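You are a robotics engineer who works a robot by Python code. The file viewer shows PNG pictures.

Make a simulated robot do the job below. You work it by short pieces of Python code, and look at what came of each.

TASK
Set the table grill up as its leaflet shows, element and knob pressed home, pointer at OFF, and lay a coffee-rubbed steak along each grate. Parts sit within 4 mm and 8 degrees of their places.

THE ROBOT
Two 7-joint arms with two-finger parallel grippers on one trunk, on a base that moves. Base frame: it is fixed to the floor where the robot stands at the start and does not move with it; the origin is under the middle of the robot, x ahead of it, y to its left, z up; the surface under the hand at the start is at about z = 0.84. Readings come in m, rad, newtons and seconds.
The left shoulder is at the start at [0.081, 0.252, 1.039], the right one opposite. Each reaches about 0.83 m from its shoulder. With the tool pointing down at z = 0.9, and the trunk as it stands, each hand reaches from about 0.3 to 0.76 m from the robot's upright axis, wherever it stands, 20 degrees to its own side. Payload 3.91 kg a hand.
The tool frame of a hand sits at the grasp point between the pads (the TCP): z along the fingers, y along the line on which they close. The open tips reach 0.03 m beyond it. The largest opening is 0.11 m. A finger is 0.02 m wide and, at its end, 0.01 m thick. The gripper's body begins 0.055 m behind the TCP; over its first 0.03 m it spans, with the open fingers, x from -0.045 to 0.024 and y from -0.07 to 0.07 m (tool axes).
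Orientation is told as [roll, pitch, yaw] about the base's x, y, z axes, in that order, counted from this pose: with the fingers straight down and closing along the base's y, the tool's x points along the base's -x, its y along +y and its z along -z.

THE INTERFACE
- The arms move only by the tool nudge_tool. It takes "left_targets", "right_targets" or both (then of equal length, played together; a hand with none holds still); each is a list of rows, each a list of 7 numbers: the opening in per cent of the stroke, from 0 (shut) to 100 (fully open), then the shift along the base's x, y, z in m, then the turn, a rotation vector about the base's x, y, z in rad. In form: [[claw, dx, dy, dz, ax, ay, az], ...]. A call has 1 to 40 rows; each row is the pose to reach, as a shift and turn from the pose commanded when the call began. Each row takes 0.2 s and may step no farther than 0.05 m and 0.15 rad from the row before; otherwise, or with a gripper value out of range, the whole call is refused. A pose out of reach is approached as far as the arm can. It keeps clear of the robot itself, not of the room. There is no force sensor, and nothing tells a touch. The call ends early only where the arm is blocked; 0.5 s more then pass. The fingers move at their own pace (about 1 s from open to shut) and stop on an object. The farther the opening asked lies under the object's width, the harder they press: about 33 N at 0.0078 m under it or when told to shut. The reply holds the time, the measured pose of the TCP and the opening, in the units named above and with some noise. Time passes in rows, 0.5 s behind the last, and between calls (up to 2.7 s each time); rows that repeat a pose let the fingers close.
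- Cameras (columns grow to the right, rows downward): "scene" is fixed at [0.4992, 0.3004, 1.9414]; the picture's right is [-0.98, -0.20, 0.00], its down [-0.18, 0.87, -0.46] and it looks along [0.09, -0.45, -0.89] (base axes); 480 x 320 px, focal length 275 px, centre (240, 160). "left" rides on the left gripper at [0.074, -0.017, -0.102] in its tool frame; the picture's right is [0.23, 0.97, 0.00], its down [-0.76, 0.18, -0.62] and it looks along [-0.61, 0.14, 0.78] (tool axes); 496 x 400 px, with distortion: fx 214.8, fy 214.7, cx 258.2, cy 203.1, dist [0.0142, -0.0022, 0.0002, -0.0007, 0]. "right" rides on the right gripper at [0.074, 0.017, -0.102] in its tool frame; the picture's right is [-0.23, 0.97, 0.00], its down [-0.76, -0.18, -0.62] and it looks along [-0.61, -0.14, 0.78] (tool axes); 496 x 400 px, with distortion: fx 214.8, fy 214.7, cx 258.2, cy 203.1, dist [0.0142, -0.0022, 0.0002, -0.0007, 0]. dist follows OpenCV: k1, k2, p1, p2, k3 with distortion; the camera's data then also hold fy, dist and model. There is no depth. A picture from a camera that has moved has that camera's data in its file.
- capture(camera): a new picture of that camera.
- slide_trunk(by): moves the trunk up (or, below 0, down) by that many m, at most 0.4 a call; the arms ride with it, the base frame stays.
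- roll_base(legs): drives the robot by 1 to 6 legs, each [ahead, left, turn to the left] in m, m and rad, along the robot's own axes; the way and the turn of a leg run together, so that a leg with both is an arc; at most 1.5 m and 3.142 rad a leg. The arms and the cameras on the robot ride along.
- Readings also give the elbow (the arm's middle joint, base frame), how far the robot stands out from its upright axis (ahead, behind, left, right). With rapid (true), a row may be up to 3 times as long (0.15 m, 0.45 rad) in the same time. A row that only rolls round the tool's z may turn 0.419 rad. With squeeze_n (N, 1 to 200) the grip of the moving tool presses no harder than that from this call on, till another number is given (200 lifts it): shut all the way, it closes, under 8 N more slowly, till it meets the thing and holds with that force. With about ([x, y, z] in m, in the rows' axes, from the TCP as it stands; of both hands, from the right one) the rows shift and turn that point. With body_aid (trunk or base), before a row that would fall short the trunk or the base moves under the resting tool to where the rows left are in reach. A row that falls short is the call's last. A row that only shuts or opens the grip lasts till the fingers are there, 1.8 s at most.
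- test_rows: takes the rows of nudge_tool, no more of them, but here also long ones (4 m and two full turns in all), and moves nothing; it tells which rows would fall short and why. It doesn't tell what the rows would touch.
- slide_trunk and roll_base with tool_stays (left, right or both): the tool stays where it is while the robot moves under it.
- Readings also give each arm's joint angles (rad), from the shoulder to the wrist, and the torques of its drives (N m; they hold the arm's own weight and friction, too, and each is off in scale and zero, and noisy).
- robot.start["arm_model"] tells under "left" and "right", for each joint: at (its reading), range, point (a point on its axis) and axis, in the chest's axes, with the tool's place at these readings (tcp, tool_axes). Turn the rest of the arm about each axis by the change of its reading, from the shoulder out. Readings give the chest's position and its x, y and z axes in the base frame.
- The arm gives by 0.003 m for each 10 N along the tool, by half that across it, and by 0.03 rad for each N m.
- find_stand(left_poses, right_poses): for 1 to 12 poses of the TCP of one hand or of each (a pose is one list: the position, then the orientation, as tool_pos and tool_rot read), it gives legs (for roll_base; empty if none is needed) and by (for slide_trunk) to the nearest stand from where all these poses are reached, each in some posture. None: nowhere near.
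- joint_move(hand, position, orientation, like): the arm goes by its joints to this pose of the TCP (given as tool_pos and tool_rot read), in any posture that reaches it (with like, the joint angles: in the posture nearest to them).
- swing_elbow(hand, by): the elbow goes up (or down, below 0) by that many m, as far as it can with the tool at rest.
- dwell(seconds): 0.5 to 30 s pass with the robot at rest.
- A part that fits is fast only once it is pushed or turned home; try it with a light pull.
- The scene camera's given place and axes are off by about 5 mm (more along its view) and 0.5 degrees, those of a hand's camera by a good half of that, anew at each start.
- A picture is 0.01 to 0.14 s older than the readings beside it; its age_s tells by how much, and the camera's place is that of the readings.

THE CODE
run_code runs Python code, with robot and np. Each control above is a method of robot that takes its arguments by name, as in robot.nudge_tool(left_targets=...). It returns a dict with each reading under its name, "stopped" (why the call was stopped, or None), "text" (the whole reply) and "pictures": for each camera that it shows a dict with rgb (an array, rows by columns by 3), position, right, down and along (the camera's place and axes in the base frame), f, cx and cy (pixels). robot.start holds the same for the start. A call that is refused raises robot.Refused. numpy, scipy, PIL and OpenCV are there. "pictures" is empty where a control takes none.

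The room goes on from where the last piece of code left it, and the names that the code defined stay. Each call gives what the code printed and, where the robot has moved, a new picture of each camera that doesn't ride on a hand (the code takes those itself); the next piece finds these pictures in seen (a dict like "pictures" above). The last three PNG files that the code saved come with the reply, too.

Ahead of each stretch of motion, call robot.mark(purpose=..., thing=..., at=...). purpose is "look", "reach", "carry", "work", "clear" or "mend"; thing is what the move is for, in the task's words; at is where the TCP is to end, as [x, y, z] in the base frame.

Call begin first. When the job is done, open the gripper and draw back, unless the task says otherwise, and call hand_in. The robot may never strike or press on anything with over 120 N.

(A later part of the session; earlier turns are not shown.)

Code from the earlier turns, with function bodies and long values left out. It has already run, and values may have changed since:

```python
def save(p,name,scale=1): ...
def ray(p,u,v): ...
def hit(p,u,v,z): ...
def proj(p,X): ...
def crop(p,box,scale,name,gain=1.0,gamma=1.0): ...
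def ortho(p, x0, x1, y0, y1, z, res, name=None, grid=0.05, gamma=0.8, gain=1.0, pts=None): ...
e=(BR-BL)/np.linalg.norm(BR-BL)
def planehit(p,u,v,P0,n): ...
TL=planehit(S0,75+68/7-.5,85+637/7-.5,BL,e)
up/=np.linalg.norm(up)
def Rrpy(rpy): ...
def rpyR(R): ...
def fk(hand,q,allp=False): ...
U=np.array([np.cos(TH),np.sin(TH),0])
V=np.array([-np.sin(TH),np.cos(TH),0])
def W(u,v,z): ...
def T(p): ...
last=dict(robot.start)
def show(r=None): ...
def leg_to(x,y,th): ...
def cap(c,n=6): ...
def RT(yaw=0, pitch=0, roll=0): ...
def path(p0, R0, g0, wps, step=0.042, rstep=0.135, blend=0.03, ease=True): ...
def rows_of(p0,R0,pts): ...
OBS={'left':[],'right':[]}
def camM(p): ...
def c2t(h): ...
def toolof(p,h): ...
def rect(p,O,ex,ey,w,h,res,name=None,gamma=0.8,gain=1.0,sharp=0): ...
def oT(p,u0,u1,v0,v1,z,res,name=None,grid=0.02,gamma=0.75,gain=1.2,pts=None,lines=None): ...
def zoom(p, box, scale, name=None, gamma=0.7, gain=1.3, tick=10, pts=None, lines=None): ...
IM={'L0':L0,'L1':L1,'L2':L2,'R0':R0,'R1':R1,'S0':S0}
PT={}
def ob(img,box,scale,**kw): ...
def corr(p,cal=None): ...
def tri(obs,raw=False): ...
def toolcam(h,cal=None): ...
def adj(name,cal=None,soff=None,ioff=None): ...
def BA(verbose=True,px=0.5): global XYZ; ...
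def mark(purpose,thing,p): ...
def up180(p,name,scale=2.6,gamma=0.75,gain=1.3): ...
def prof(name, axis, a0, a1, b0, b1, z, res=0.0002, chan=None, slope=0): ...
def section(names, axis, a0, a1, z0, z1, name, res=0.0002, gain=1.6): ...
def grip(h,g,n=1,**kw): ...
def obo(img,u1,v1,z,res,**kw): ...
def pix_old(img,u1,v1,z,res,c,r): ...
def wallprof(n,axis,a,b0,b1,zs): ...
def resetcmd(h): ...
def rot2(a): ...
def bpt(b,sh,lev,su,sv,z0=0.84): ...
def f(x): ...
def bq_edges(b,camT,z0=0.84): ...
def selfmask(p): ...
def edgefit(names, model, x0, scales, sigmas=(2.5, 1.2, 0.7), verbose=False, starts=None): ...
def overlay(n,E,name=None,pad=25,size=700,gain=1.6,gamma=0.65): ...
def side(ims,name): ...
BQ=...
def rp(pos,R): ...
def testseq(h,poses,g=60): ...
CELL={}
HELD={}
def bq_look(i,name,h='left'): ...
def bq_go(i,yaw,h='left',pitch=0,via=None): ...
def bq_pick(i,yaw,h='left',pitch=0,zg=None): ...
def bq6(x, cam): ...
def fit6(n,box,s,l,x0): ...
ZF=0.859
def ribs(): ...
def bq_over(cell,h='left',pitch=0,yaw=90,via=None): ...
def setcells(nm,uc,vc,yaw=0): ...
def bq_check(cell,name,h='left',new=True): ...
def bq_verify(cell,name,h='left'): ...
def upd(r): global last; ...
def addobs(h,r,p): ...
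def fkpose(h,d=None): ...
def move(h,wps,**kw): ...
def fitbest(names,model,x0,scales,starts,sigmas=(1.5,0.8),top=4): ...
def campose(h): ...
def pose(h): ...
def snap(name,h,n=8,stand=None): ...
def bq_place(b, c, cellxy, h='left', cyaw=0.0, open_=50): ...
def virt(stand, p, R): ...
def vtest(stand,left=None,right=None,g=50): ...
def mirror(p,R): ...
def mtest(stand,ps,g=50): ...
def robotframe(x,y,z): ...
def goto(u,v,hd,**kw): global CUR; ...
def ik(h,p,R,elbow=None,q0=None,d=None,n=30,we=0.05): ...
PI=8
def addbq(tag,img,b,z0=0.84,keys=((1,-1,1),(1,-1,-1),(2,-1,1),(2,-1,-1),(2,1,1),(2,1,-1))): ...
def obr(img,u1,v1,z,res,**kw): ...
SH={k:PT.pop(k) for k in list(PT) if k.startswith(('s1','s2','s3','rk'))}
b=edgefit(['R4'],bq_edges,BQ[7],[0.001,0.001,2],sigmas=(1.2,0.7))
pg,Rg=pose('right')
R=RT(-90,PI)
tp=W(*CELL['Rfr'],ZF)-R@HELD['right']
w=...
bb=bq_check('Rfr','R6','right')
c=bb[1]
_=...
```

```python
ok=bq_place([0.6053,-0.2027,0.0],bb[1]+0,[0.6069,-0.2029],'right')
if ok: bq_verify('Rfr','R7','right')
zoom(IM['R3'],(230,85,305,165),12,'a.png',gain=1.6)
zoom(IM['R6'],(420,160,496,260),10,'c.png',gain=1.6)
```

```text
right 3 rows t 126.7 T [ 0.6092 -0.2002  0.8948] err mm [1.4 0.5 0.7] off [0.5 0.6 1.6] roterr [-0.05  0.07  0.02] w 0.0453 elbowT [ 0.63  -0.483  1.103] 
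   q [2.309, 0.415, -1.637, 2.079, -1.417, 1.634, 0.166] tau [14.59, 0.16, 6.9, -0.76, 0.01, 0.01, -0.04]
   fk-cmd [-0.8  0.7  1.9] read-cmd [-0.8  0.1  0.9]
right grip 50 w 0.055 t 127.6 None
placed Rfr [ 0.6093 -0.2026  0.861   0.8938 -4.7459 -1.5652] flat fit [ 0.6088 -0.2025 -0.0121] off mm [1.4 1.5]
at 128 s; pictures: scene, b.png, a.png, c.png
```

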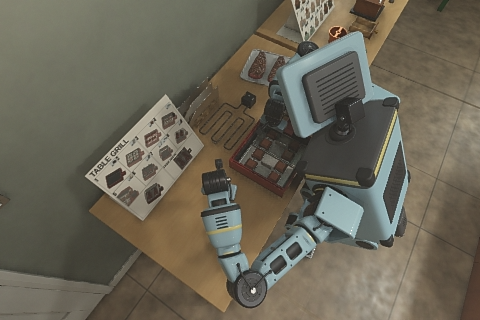

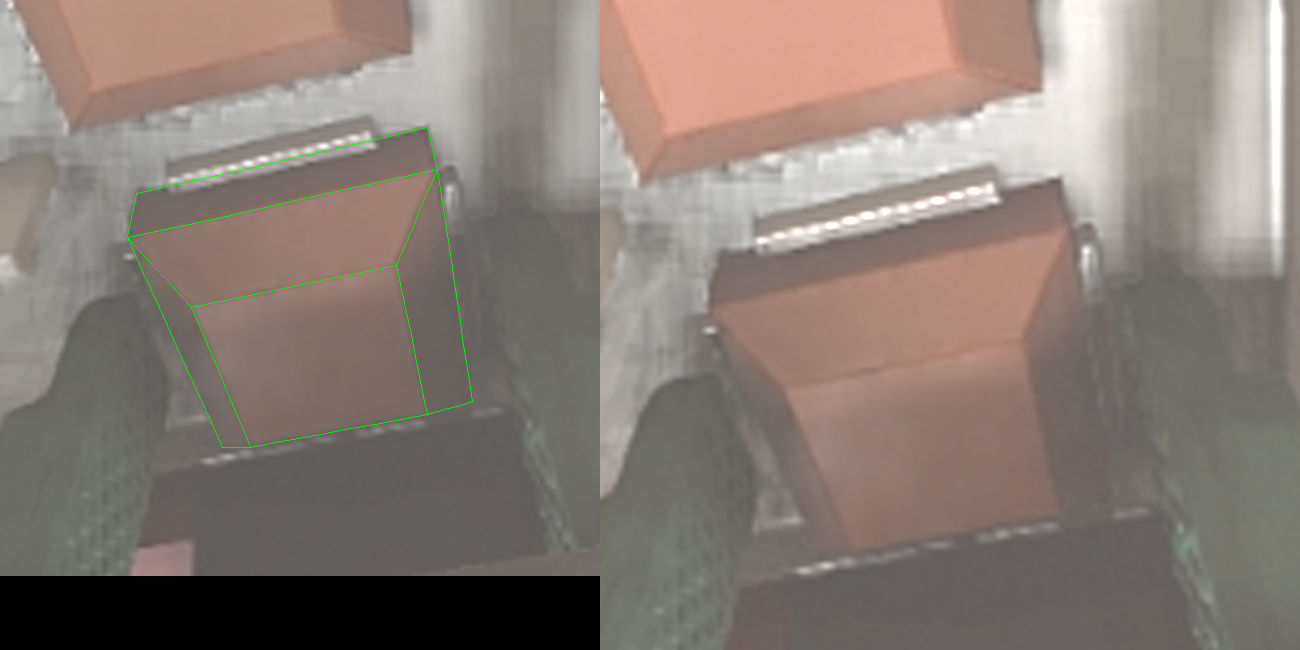

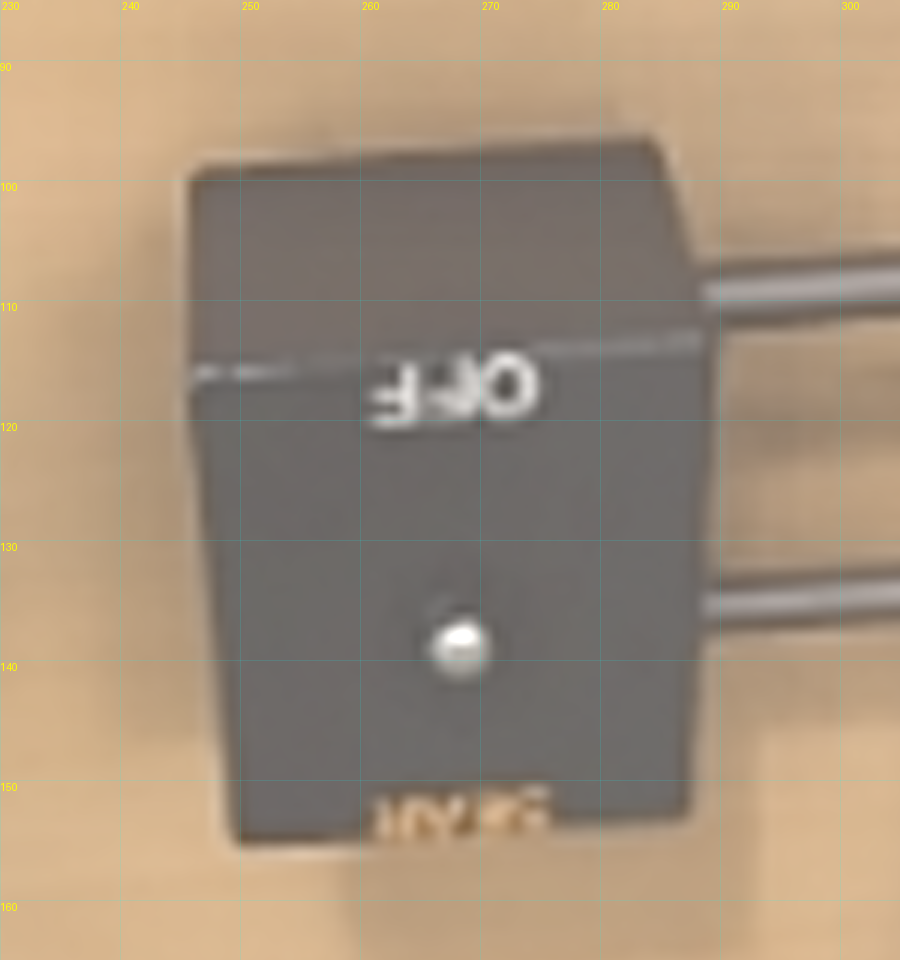

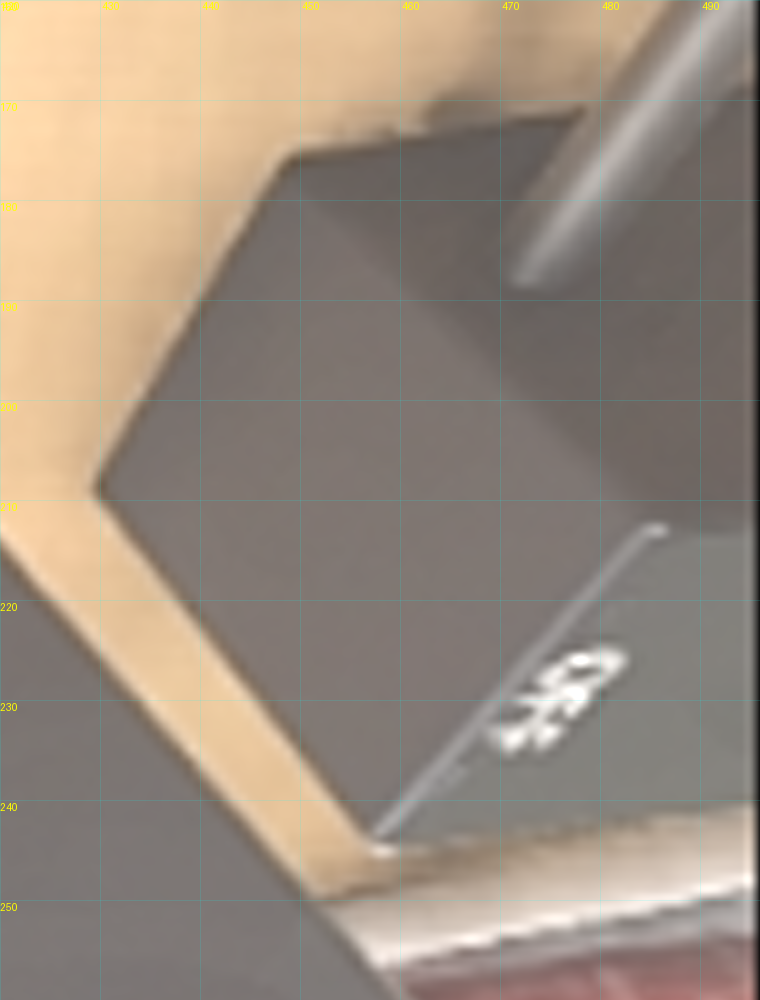

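```python
ob('R3',(230,85),12,ebNR=(187,170),ebNL=(658,134),etNR=(187,374),etNL=(718,338),etFR=(229,852),etFL=(693,823),esp=(460,650))
ob('R6',(420,160),10,ebNL=(287,153),ebNR=(92,488),etNL=(648,525),etNR=(368,856))
ob('R0',(200,60),6,ebNR=(40,905),ebNL=(147,917),etFR=(20,1053),etFL=(128,1066),esp=(73,1032))
addbq('pb5','R6',[0.607,-0.1425,0],ZF,keys=())
BA(verbose=['e','pi','po','notch','nN','nF'])
oT(adj('R3'),0.69,0.93,-0.35,0.0,0.868,0.00025,'a.png',grid=0.01,gain=1.4)
zoom(IM['L8'],(0,40,170,200),7,'b.png',gain=1.9,gamma=0.9)
zoom(IM['R2'],(355,25,430,95),12,'c.png',gain=2.0,gamma=0.9)
```

```text
left [ 0.2 -1.4 -1.  -5.5 -2.7 -2. ]
right [ 1.2 -1.1 -1.1 -7.9  1.1 -0.8]
scene [ 0.3 -0.1  0.5  0.3  0.4 -1. ]
stands {0: array([ 0. ,  1.3, -0.1]), 2: array([-0.4,  0.6, -0.3])} a 0.0094 cost 68.8
poN [ 0.5176 -0.3223  0.8806] {'R0': 0.4, 'R1': 0.8, 'L1': 0.7, 'L7': 0.1}
poF [ 0.5873 -0.3227  0.8811] {'R0': 0.3, 'R1': 0.7, 'L1': 0.2, 'L7': 0.1, 'L8': 0.4, 'R2': 1.3}
piN [ 0.5237 -0.3168  0.881 ] {'R0': 0.1, 'R1': 0.3, 'L1': 0.5, 'L7': 0.3, 'R2': 0.2}
piF [ 0.5803 -0.3163  0.8824] {'R0': 0.5, 'R1': 0.6, 'L1': 0.6, 'L7': 0.7, 'L8': 0.3, 'R2': 0.2}
notchF [ 0.5774 -0.2353  0.8835] {'R0': 0.4, 'R1': 0.8, 'L1': 0.2}
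nN1 [ 0.5251 -0.2545  0.9159] {'L8': 0.3, 'L7': 0.4}
nN2 [ 0.5246 -0.2498  0.9171] {'L8': 0.2, 'L7': 0.3}
nF1 [ 0.5781 -0.256   0.9136] {'L8': 0.4, 'L7': 0.6}
nF2 [ 0.5766 -0.2506  0.9158] {'L8': 0.4, 'L7': 0.5}
ebNR [ 0.7811 -0.3411  0.8392] {'R3': 0.4, 'R6': 0.2, 'R0': 0.5}
ebNL [ 0.7824 -0.2898  0.8393] {'R3': 0.3, 'R6': 0.2, 'R0': 0.3}
etNR [ 0.7804 -0.341   0.8884] {'R3': 0.3, 'R6': 0.2}
etNL [ 0.7821 -0.2902  0.8874] {'R3': 0.7, 'R6': 0.3}
etFR [ 0.8373 -0.3434  0.885 ] {'R3': 0.1, 'R0': 0.3}
etFL [ 0.8388 -0.2912  0.8856] {'R3': 0.0, 'R0': 0.0}
esp [ 0.8094 -0.3165  0.8941] {'R3': 0.0, 'R0': 0.0}
at 128 s; pictures: a.png, b.png, c.png
```

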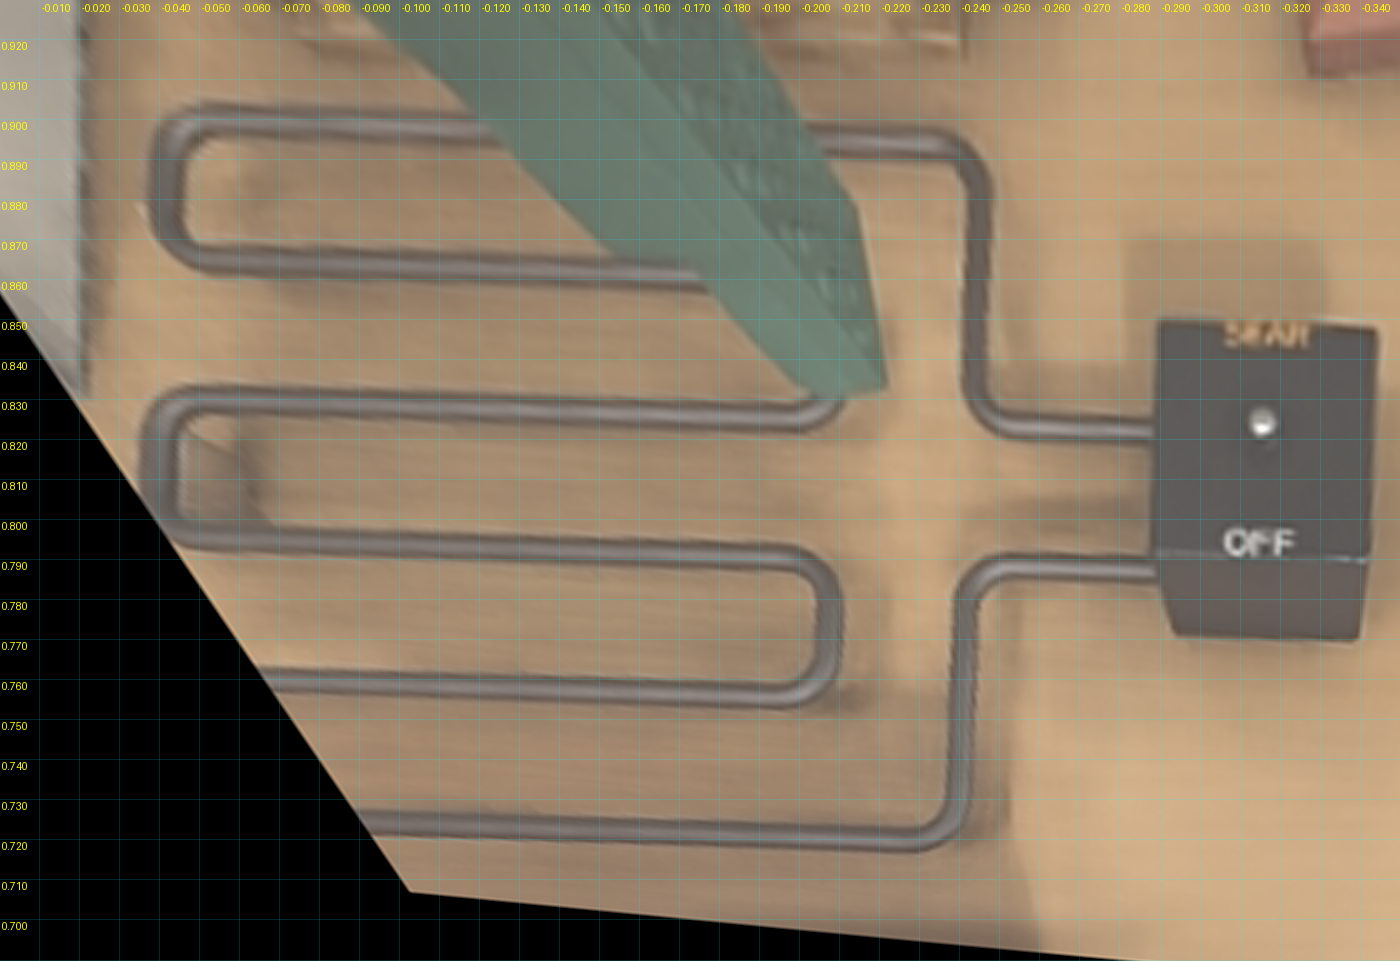

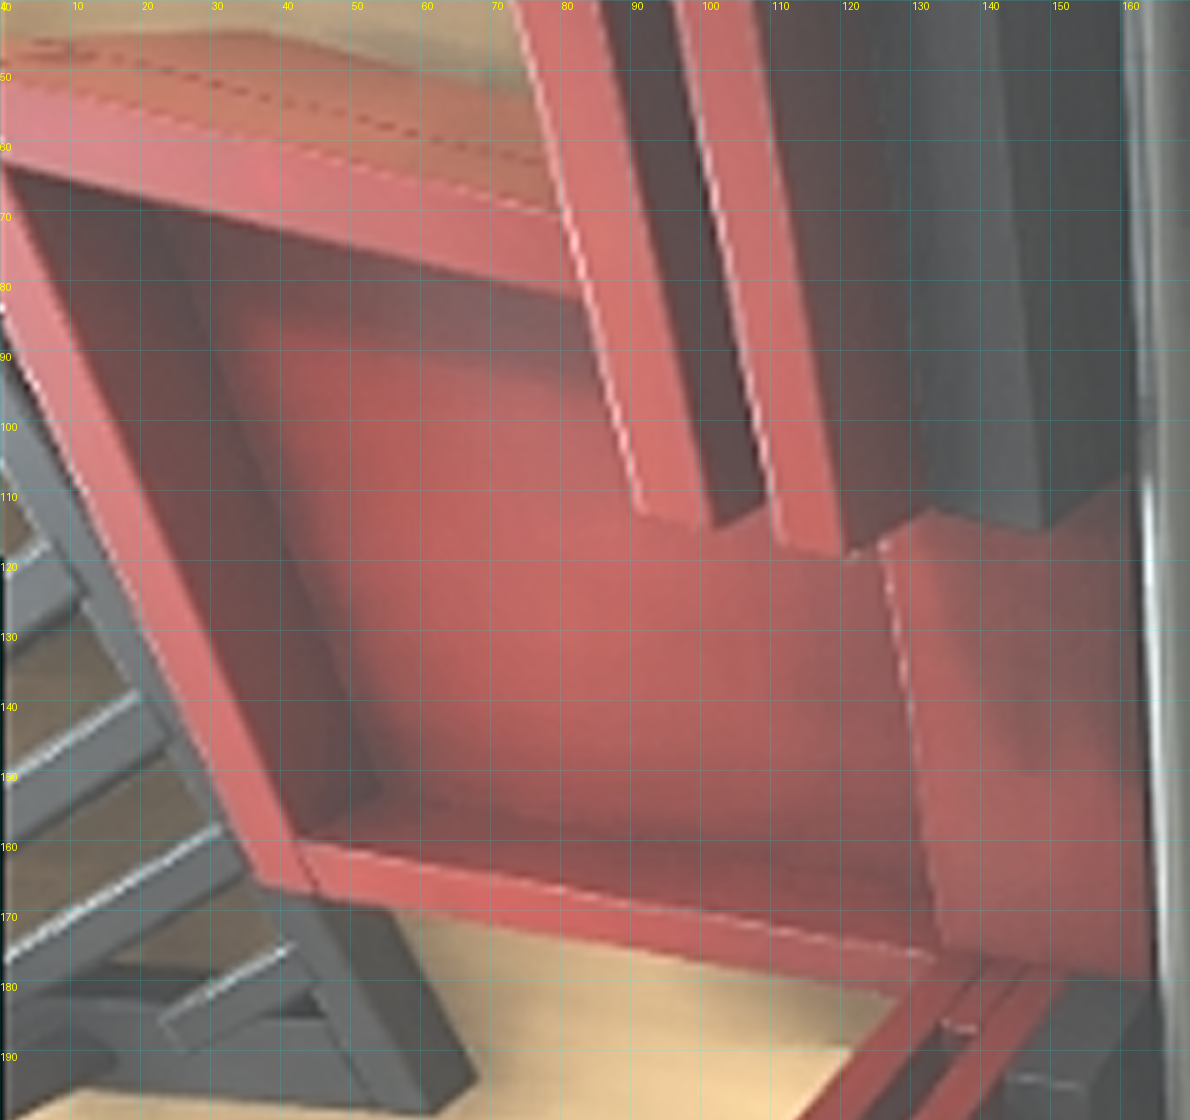

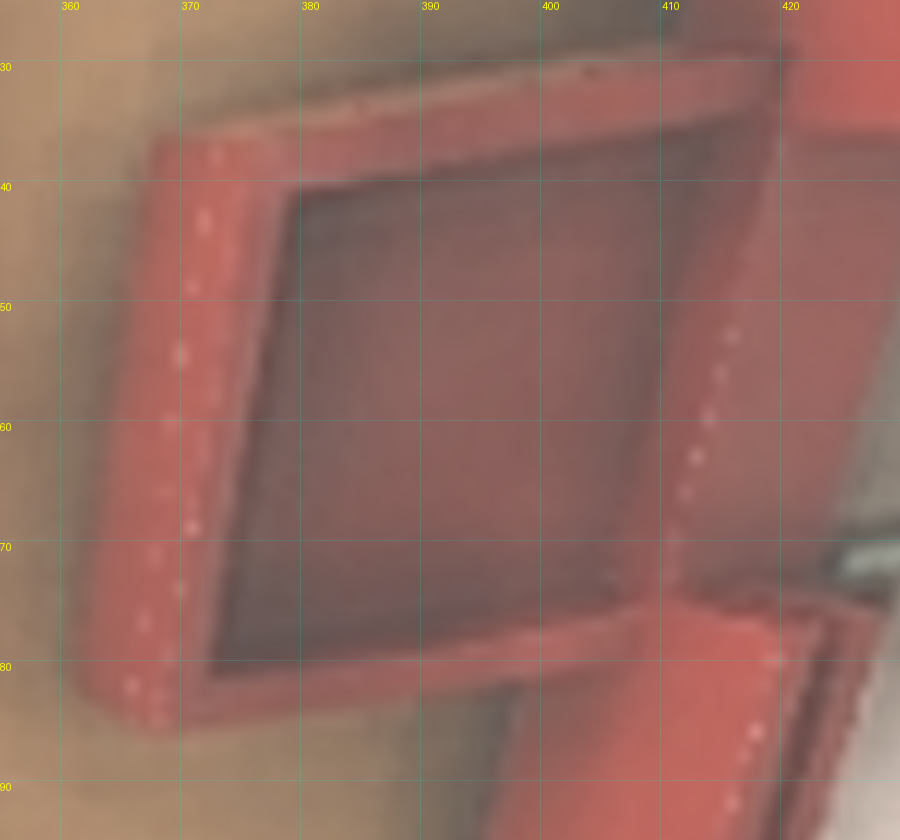

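```python
O=TL-0.205*up+0.245*e
side([rect(adj('L2'),O+0.06*e+0.01*-up,e,-up,0.055,0.055,0.00008,gain=1.8,gamma=0.7),rect(adj('L3'),O+0.06*e+0.01*-up,e,-up,0.055,0.055,0.00008,gain=1.8,gamma=0.7)],'a.png')
rect(adj('L3'),O,e,-up,0.125,0.095,0.0001,'b.png',gain=1.8,gamma=0.7)
side([rect(adj('L2'),TL-0.125*up+0.02*e,e,-up,0.08,0.085,0.0001,gain=1.5),rect(adj('L2'),TL-0.23*up+0.115*e,e,-up,0.05,0.05,0.00007,gain=1.8)],'c.png')
```

```text
at 128 s; pictures: a.png, b.png, c.png
```

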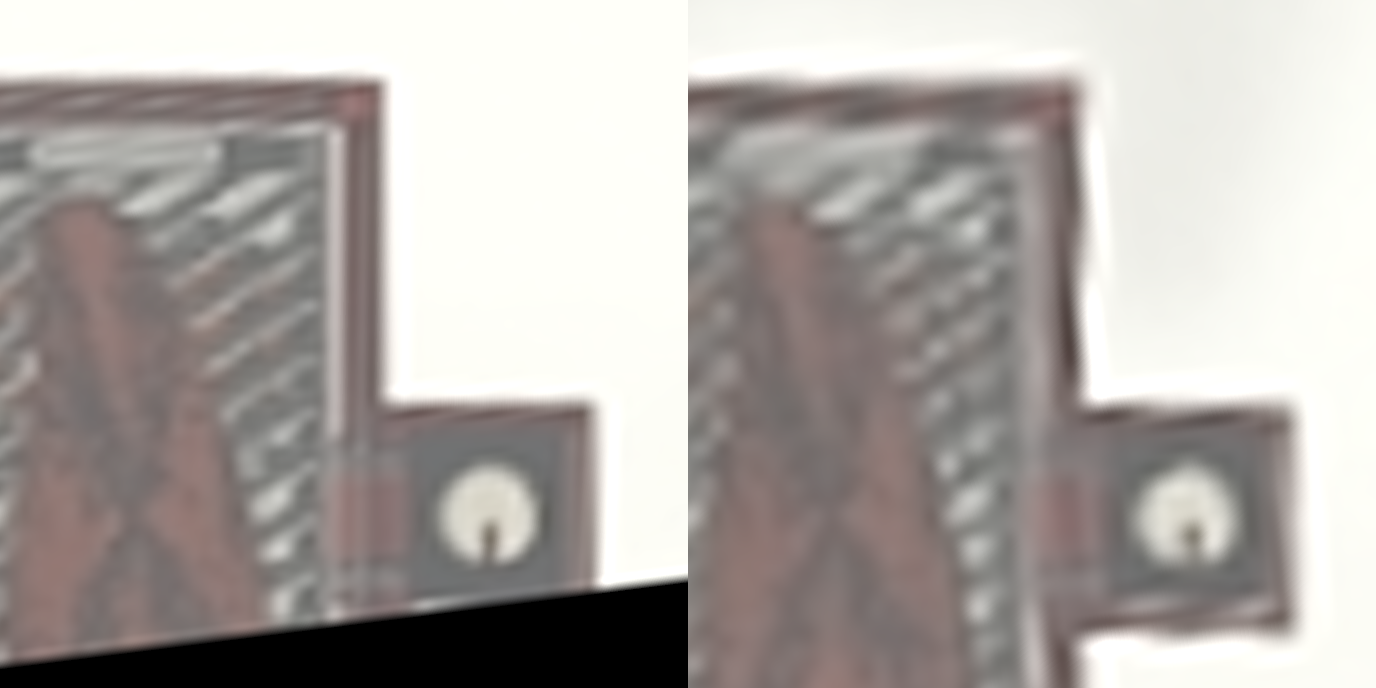

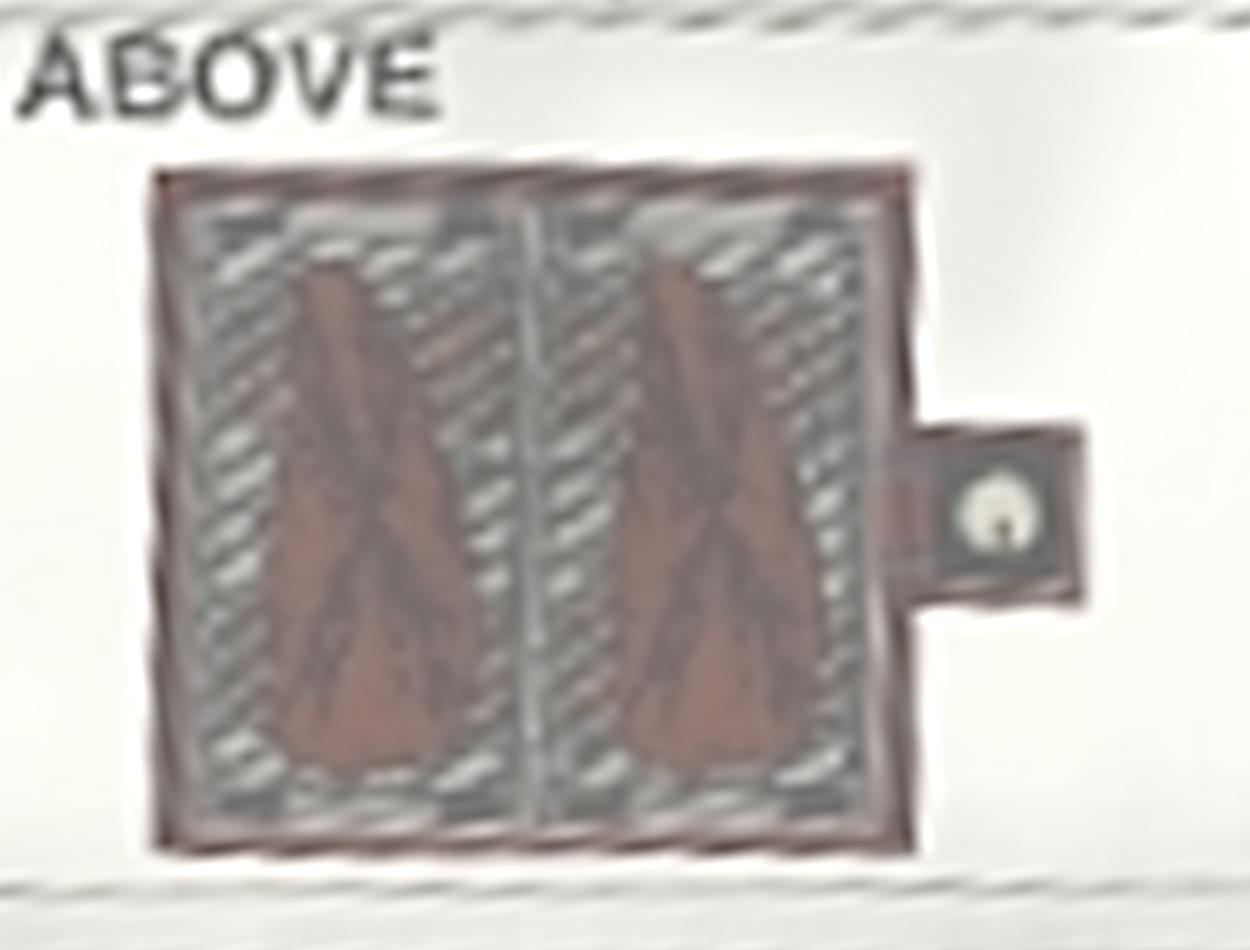

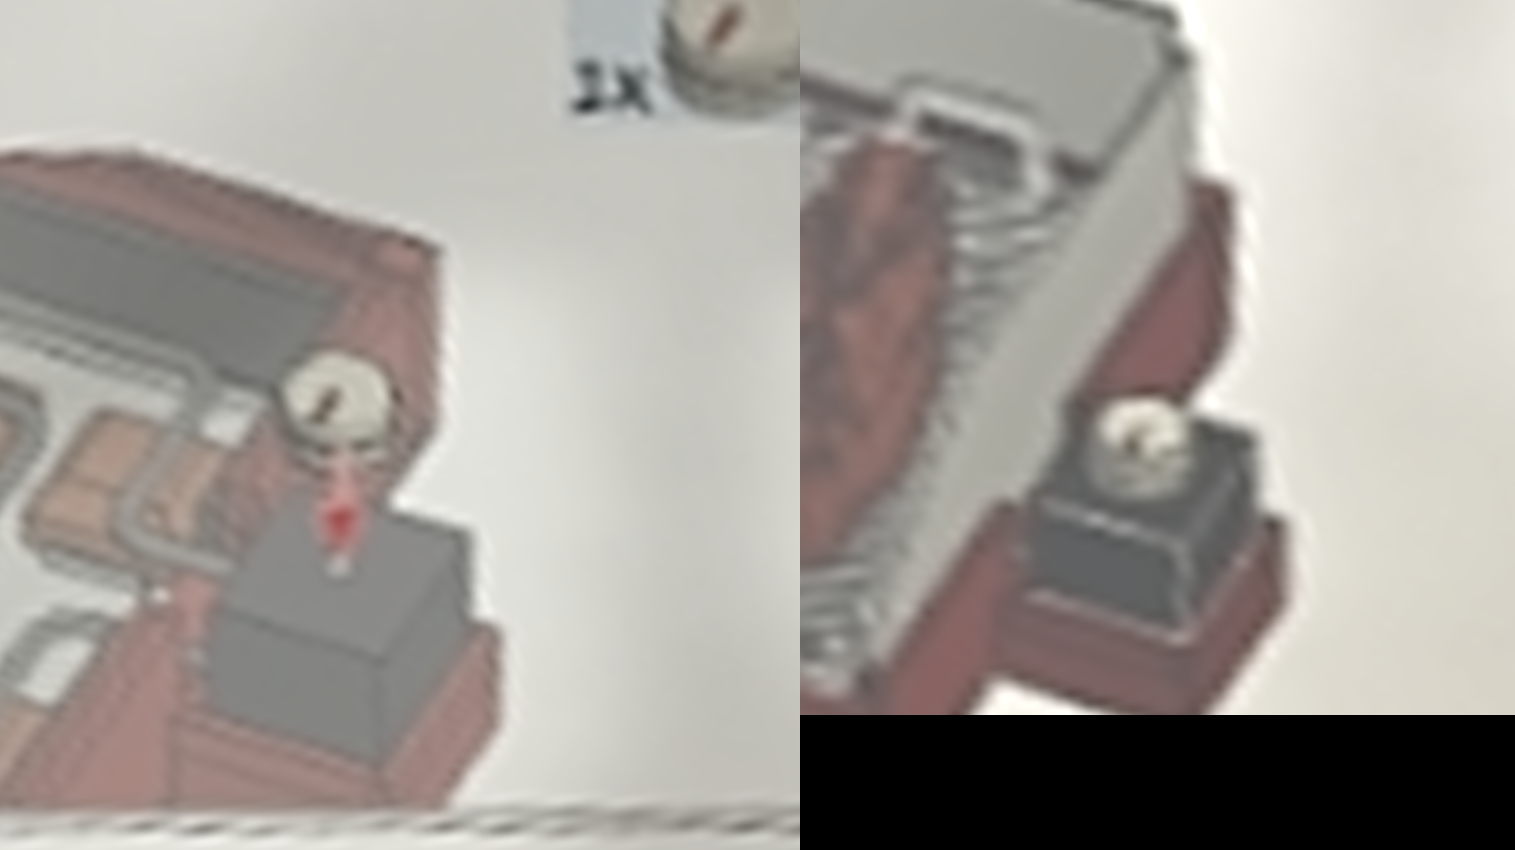

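```python
p0,R0_=pose('right'); Re=RT(-1.6); ge=W(0.809,-0.3163,0.899)
mark('reach','the element',ge)
move('right',[(p0+[0,0,0.035],R0_,50,0.035),(p0+W(0.008,-0.005,0.064),R0_,54),(W(0.77,-0.305,0.962),RT(-8,1),68),(ge+[0,0,0.04],Re,68,0.03)])
snap('R8','right',12); up180(IM['R8'],'a.png',3,gain=1.4)
oT(adj('R8'),0.76,0.86,-0.37,-0.26,0.8875,0.00012,'b.png',grid=0.005,gain=1.8)
```

```text
right 15 rows t 131.2 T [ 0.8092 -0.3166  0.9389] err mm [ 0.2 -0.3 -0.1] off [ 0.3 -0.3  0.5] roterr [-0.16 -0.01 -0.05] w 0.0744 elbowT [ 0.608 -0.546  1.085] 
   q [2.229, 0.621, -1.489, 1.485, -1.511, 1.712, -2.155] tau [19.48, -0.04, 7.36, 0.09, -0.01, -0.02, 0.01]
   fk-cmd [ 0.2  1.6 -0.6] read-cmd [-0.1 -0.3  0.8]
at 131 s; pictures: scene, a.png, b.png
```

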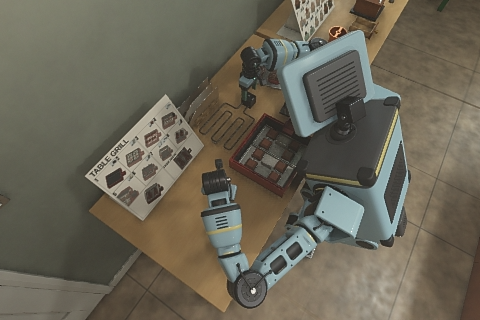

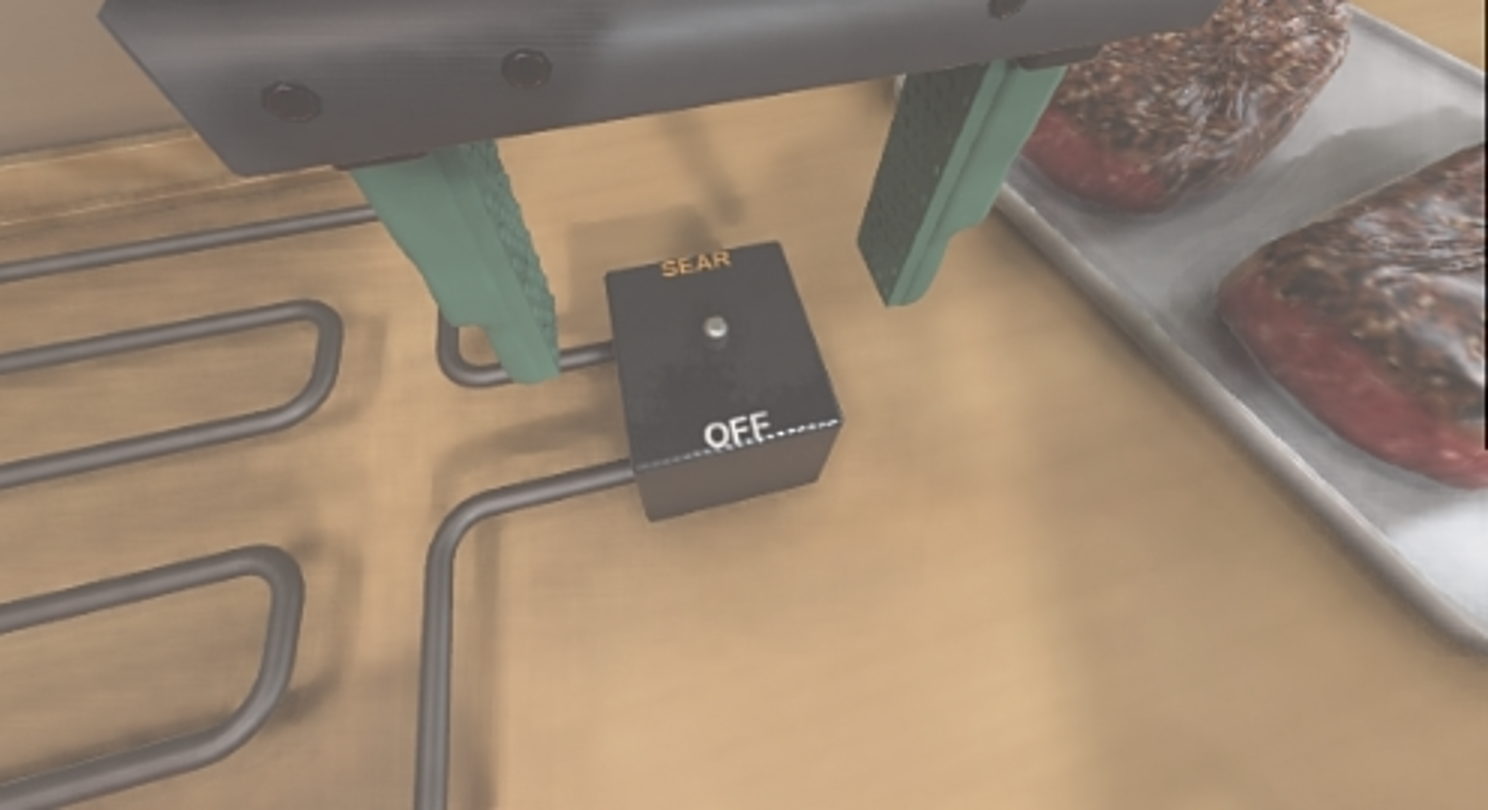

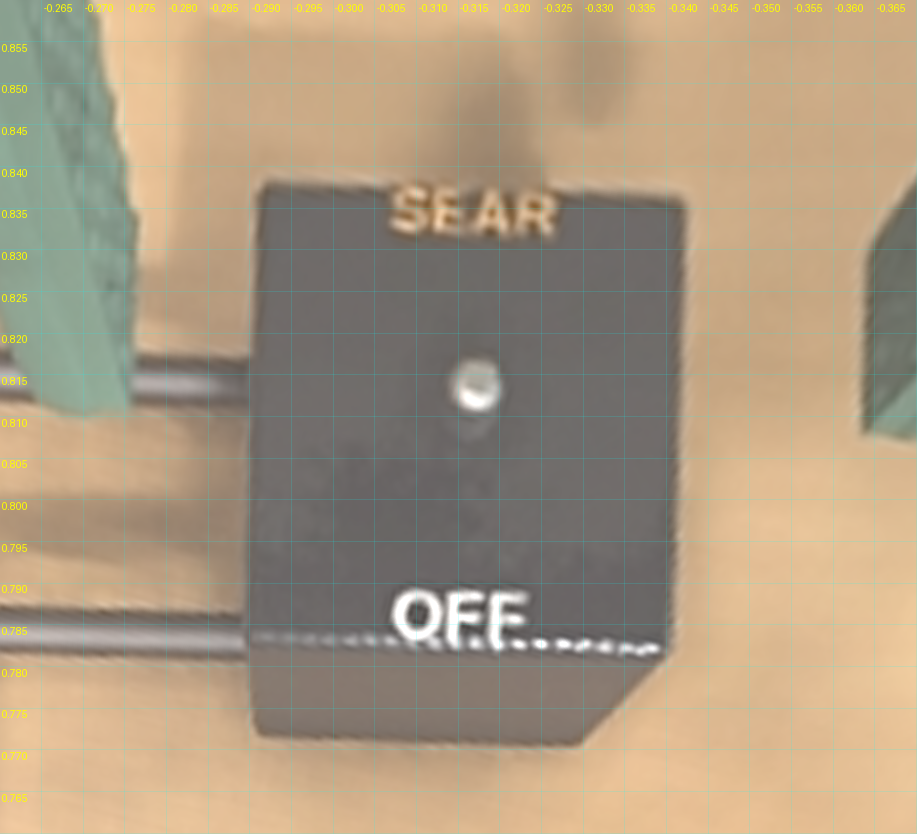

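```python
obo('R8',0.86,-0.26,0.8875,0.00012,etFL=(260,180),etFR=(688,198),etNL=(244,636),etNR=(672,654),ebNL=(255,737),ebNR=(582,747),esp=(476,383))
Re=RT(-2.0); ge=W(0.8099,-0.3159,0.8968)
move('right',[(ge+[0,0,0.015],Re,64,0.022),(ge,Re,60,0.015)]); grip('right',0)
snap('R9','right',12); pe,Re1=pose('right'); print(T(pe),last['right_joint torques'])
mark('carry','the element',W(0.552,-0.2897,0.921))
move('right',[(pe+[0,0,0.03],None,0,0.02)],wb=1.0)
snap('R10','right',12)
d=np.abs(IM['R10']['rgb']-IM['R9']['rgb']).mean(2)
im=np.stack([IM['R9']['rgb'].mean(2),IM['R10']['rgb'].mean(2),IM['R10']['rgb'].mean(2)],-1)
up180({'rgb':im},'a.png',3,gain=1.6)
```

```text
right 4 rows t 132.7 T [ 0.8096 -0.3149  0.895 ] err mm [-0.3  1.  -1.8] off [-0.2  1.  -1.1] roterr [-0.18  0.1   0.06] w 0.0658 elbowT [ 0.609 -0.548  1.066] 
   q [2.159, 0.628, -1.511, 1.503, -1.562, 1.646, -2.147] tau [19.34, -0.32, 7.61, 0.33, 0.1, 0.08, -0.03]
   fk-cmd [-0.1  1.8 -1.3] read-cmd [-0.3  1.7 -0.8]
right grip 0 w 0.0518 t 133.7 None
[ 0.80957742 -0.31480859  0.89519315] [18.96, -0.66, 7.71, 0.27, 0.08, 0.1, -0.02]
right 3 rows t 134.8 T [ 0.8097 -0.3156  0.9267] err mm [ 0.1 -0.8  1.5] off [-0.1  0.3  0.5] roterr [-0.02 -0.11 -0.02] w 0.0518 elbowT [ 0.611 -0.546  1.076] 
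   q [2.203, 0.625, -1.487, 1.492, -1.531, 1.698, -2.149] tau [20.85, 0.05, 9.4, 0.34, 0.29, -0.27, 0.05]
   fk-cmd [-0.1  0.5 -1.1] read-cmd [-0.6  0.7  0.5]
at 135 s; pictures: scene, a.png
```

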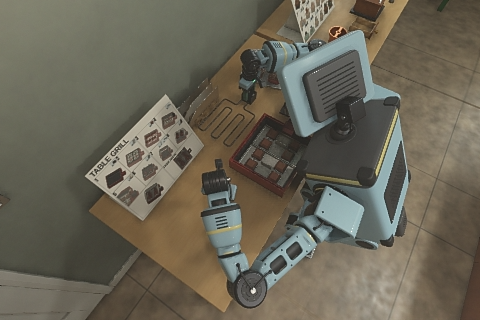

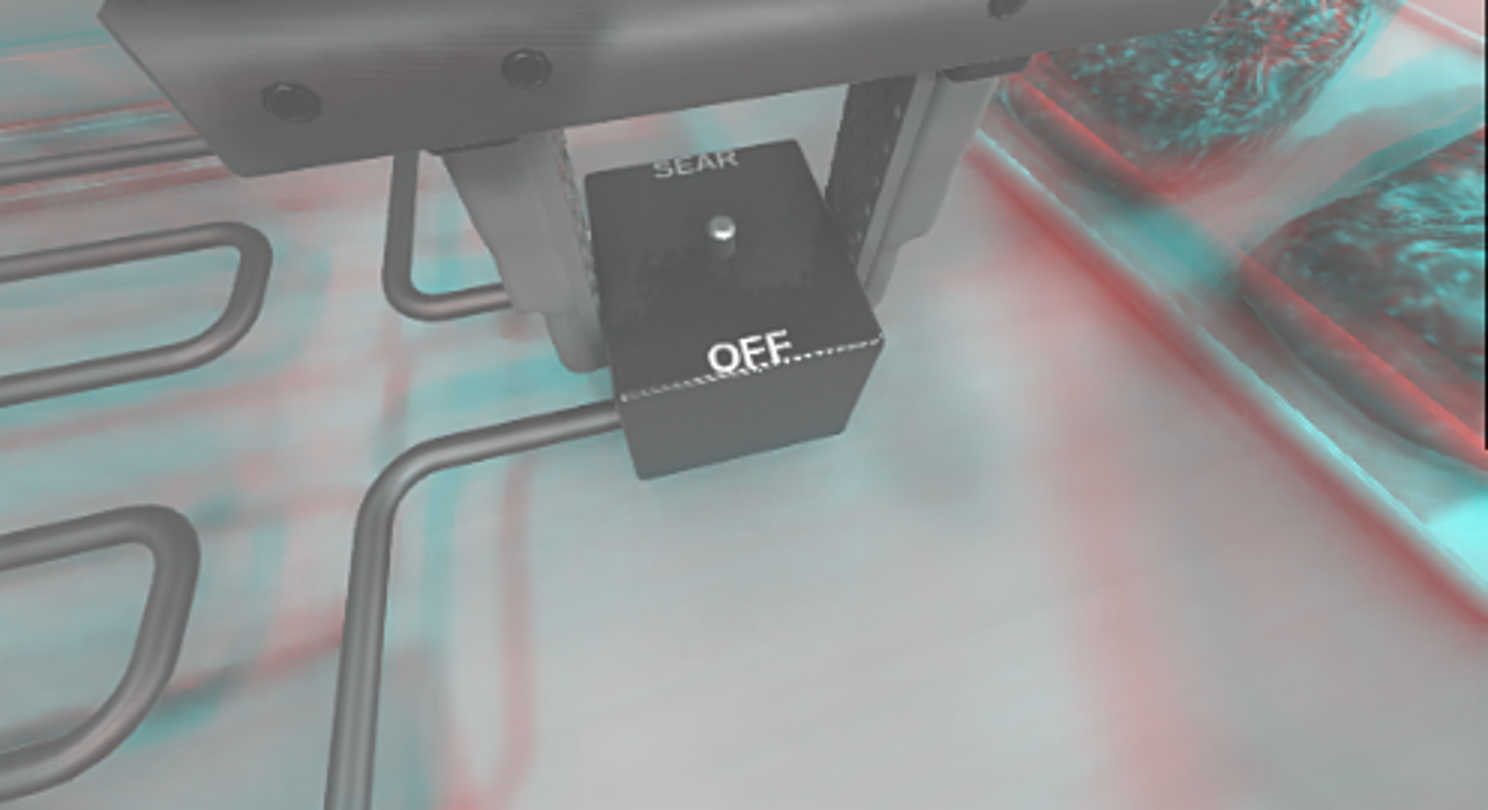

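```python
tp=W(0.552,-0.2897,0.949)
move('right',[(W(0.803,-0.315,0.975),Re,0,0.03),(W(0.77,-0.31,0.988),Re,0,0.035),(W(0.565,-0.291,0.988),RT(0),0,0.035),(tp+[0,0,0.025],RT(0),0,0.02),(tp,RT(0),0,0.018)])
snap('R11','right',12); up180(IM['R11'],'a.png',3,gain=1.6)
p11,R11=pose('right'); zb=0.84+p11[2]-pe[2]; print(zb)
oT(adj('R11'),0.50,0.60,-0.34,-0.23,zb,0.00012,'b.png',grid=0.005,gain=1.8)
oT(adj('R11'),0.50,0.60,-0.34,-0.23,0.8818,0.00012,'c.png',grid=0.005,gain=1.8)
```

```text
right 12 rows t 137.7 T [ 0.5522 -0.2897  0.9493] err mm [0.2 0.  0.3] off [0.2 0.2 0.8] roterr [-0.01 -0.23 -0.19] w 0.0518 elbowT [ 0.573 -0.597  1.104] 
   q [2.311, 0.789, -1.415, 2.435, -1.285, 1.656, -1.386] tau [11.67, -0.72, 5.83, -2.06, 0.07, -0.21, -0.04]
   fk-cmd [-0.2  1.5  0.2] read-cmd [0.8 0.6 0.3]
0.8941374393562751
at 138 s; pictures: scene, a.png, b.png, c.png
```

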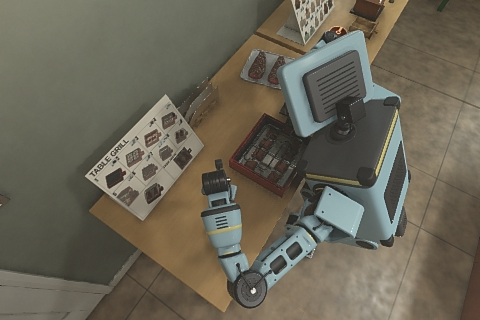

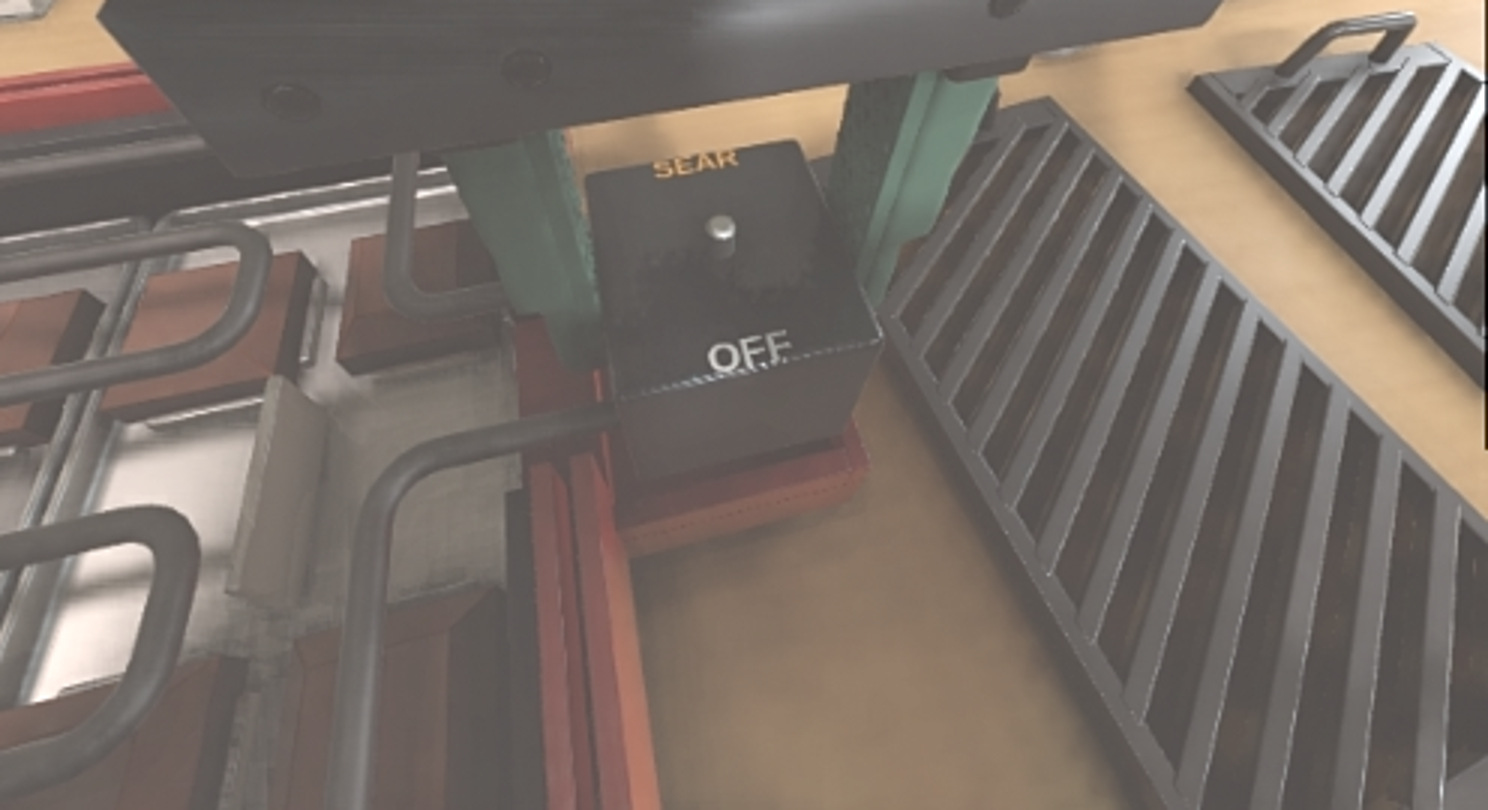

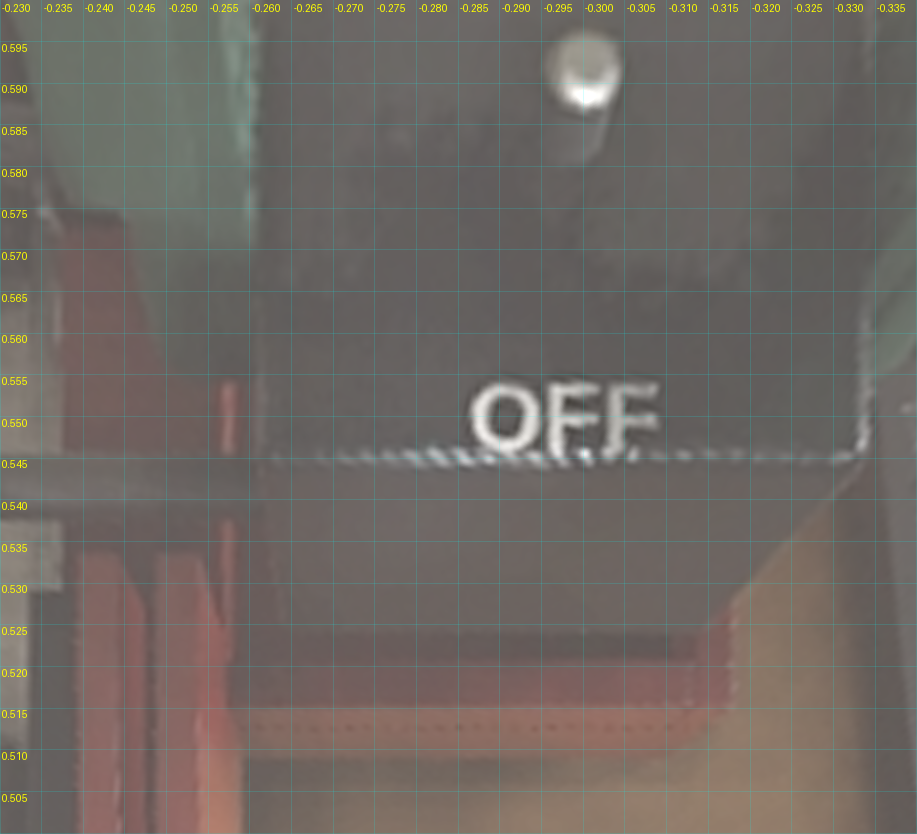

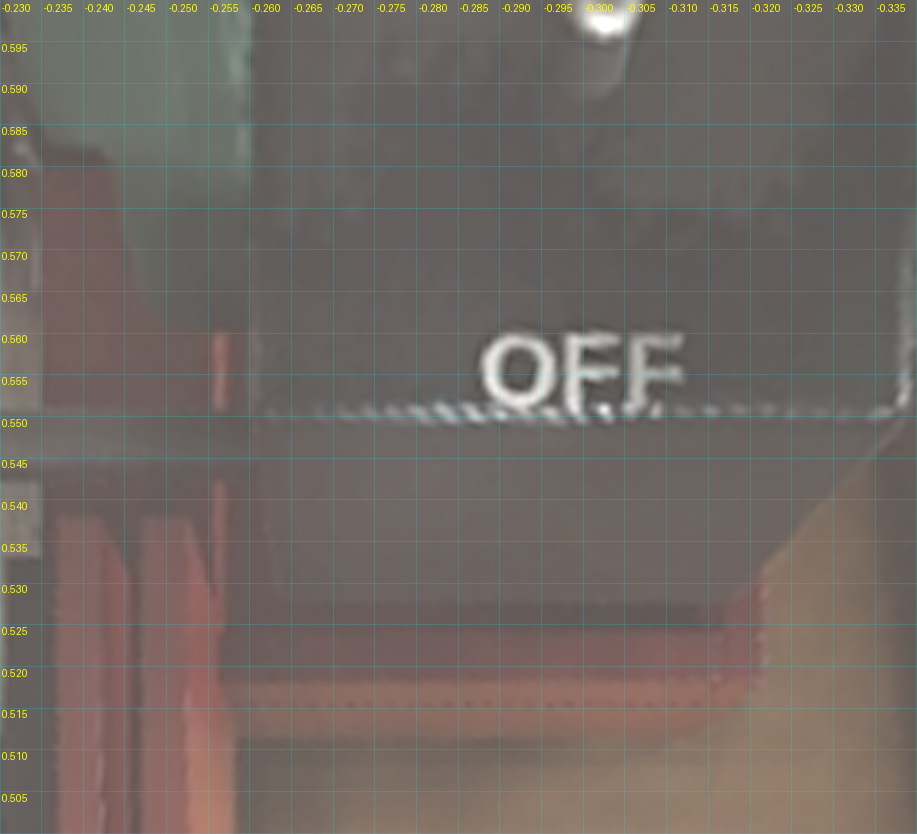

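```python
q=adj('L8'); print('floor',[np.round(T(planehit(q,380/7,40+790/7,W(0.5803,-0.3165,0),n)),4) for n in (U,V)])
d=W(0.0012,-0.0006,0)
move('right',[(p11+d-[0,0,0.008],RT(0),0,0.008),(p11+d-[0,0,0.020],RT(0),0,0.007)],wb=1.0)
snap('R12','right',12); p12_,_=pose('right'); zb=0.84+p12_[2]-pe[2]; print(zb)
oT(adj('R12'),0.50,0.60,-0.34,-0.23,0.8818,0.00012,'c.png',grid=0.005,gain=2)
```

```text
floor [array([ 0.5803, -0.3159,  0.8719]), array([ 0.5808, -0.3165,  0.8712])]
right 4 rows t 138.7 T [ 0.5534 -0.2915  0.9294] err mm [-0.  -1.2  0.1] off [ 0.2 -1.   0.8] roterr [0.13 0.2  0.31] w 0.0518 elbowT [ 0.578 -0.599  1.093] 
   q [2.26, 0.799, -1.447, 2.447, -1.351, 1.639, -1.4] tau [13.42, -0.34, 6.75, -1.27, -0.1, -0.14, -0.07]
   fk-cmd [-0.8 -1.   0.2] read-cmd [ 0.  -1.3  0.8]
0.874209401579924
at 139 s; pictures: scene, c.png
```

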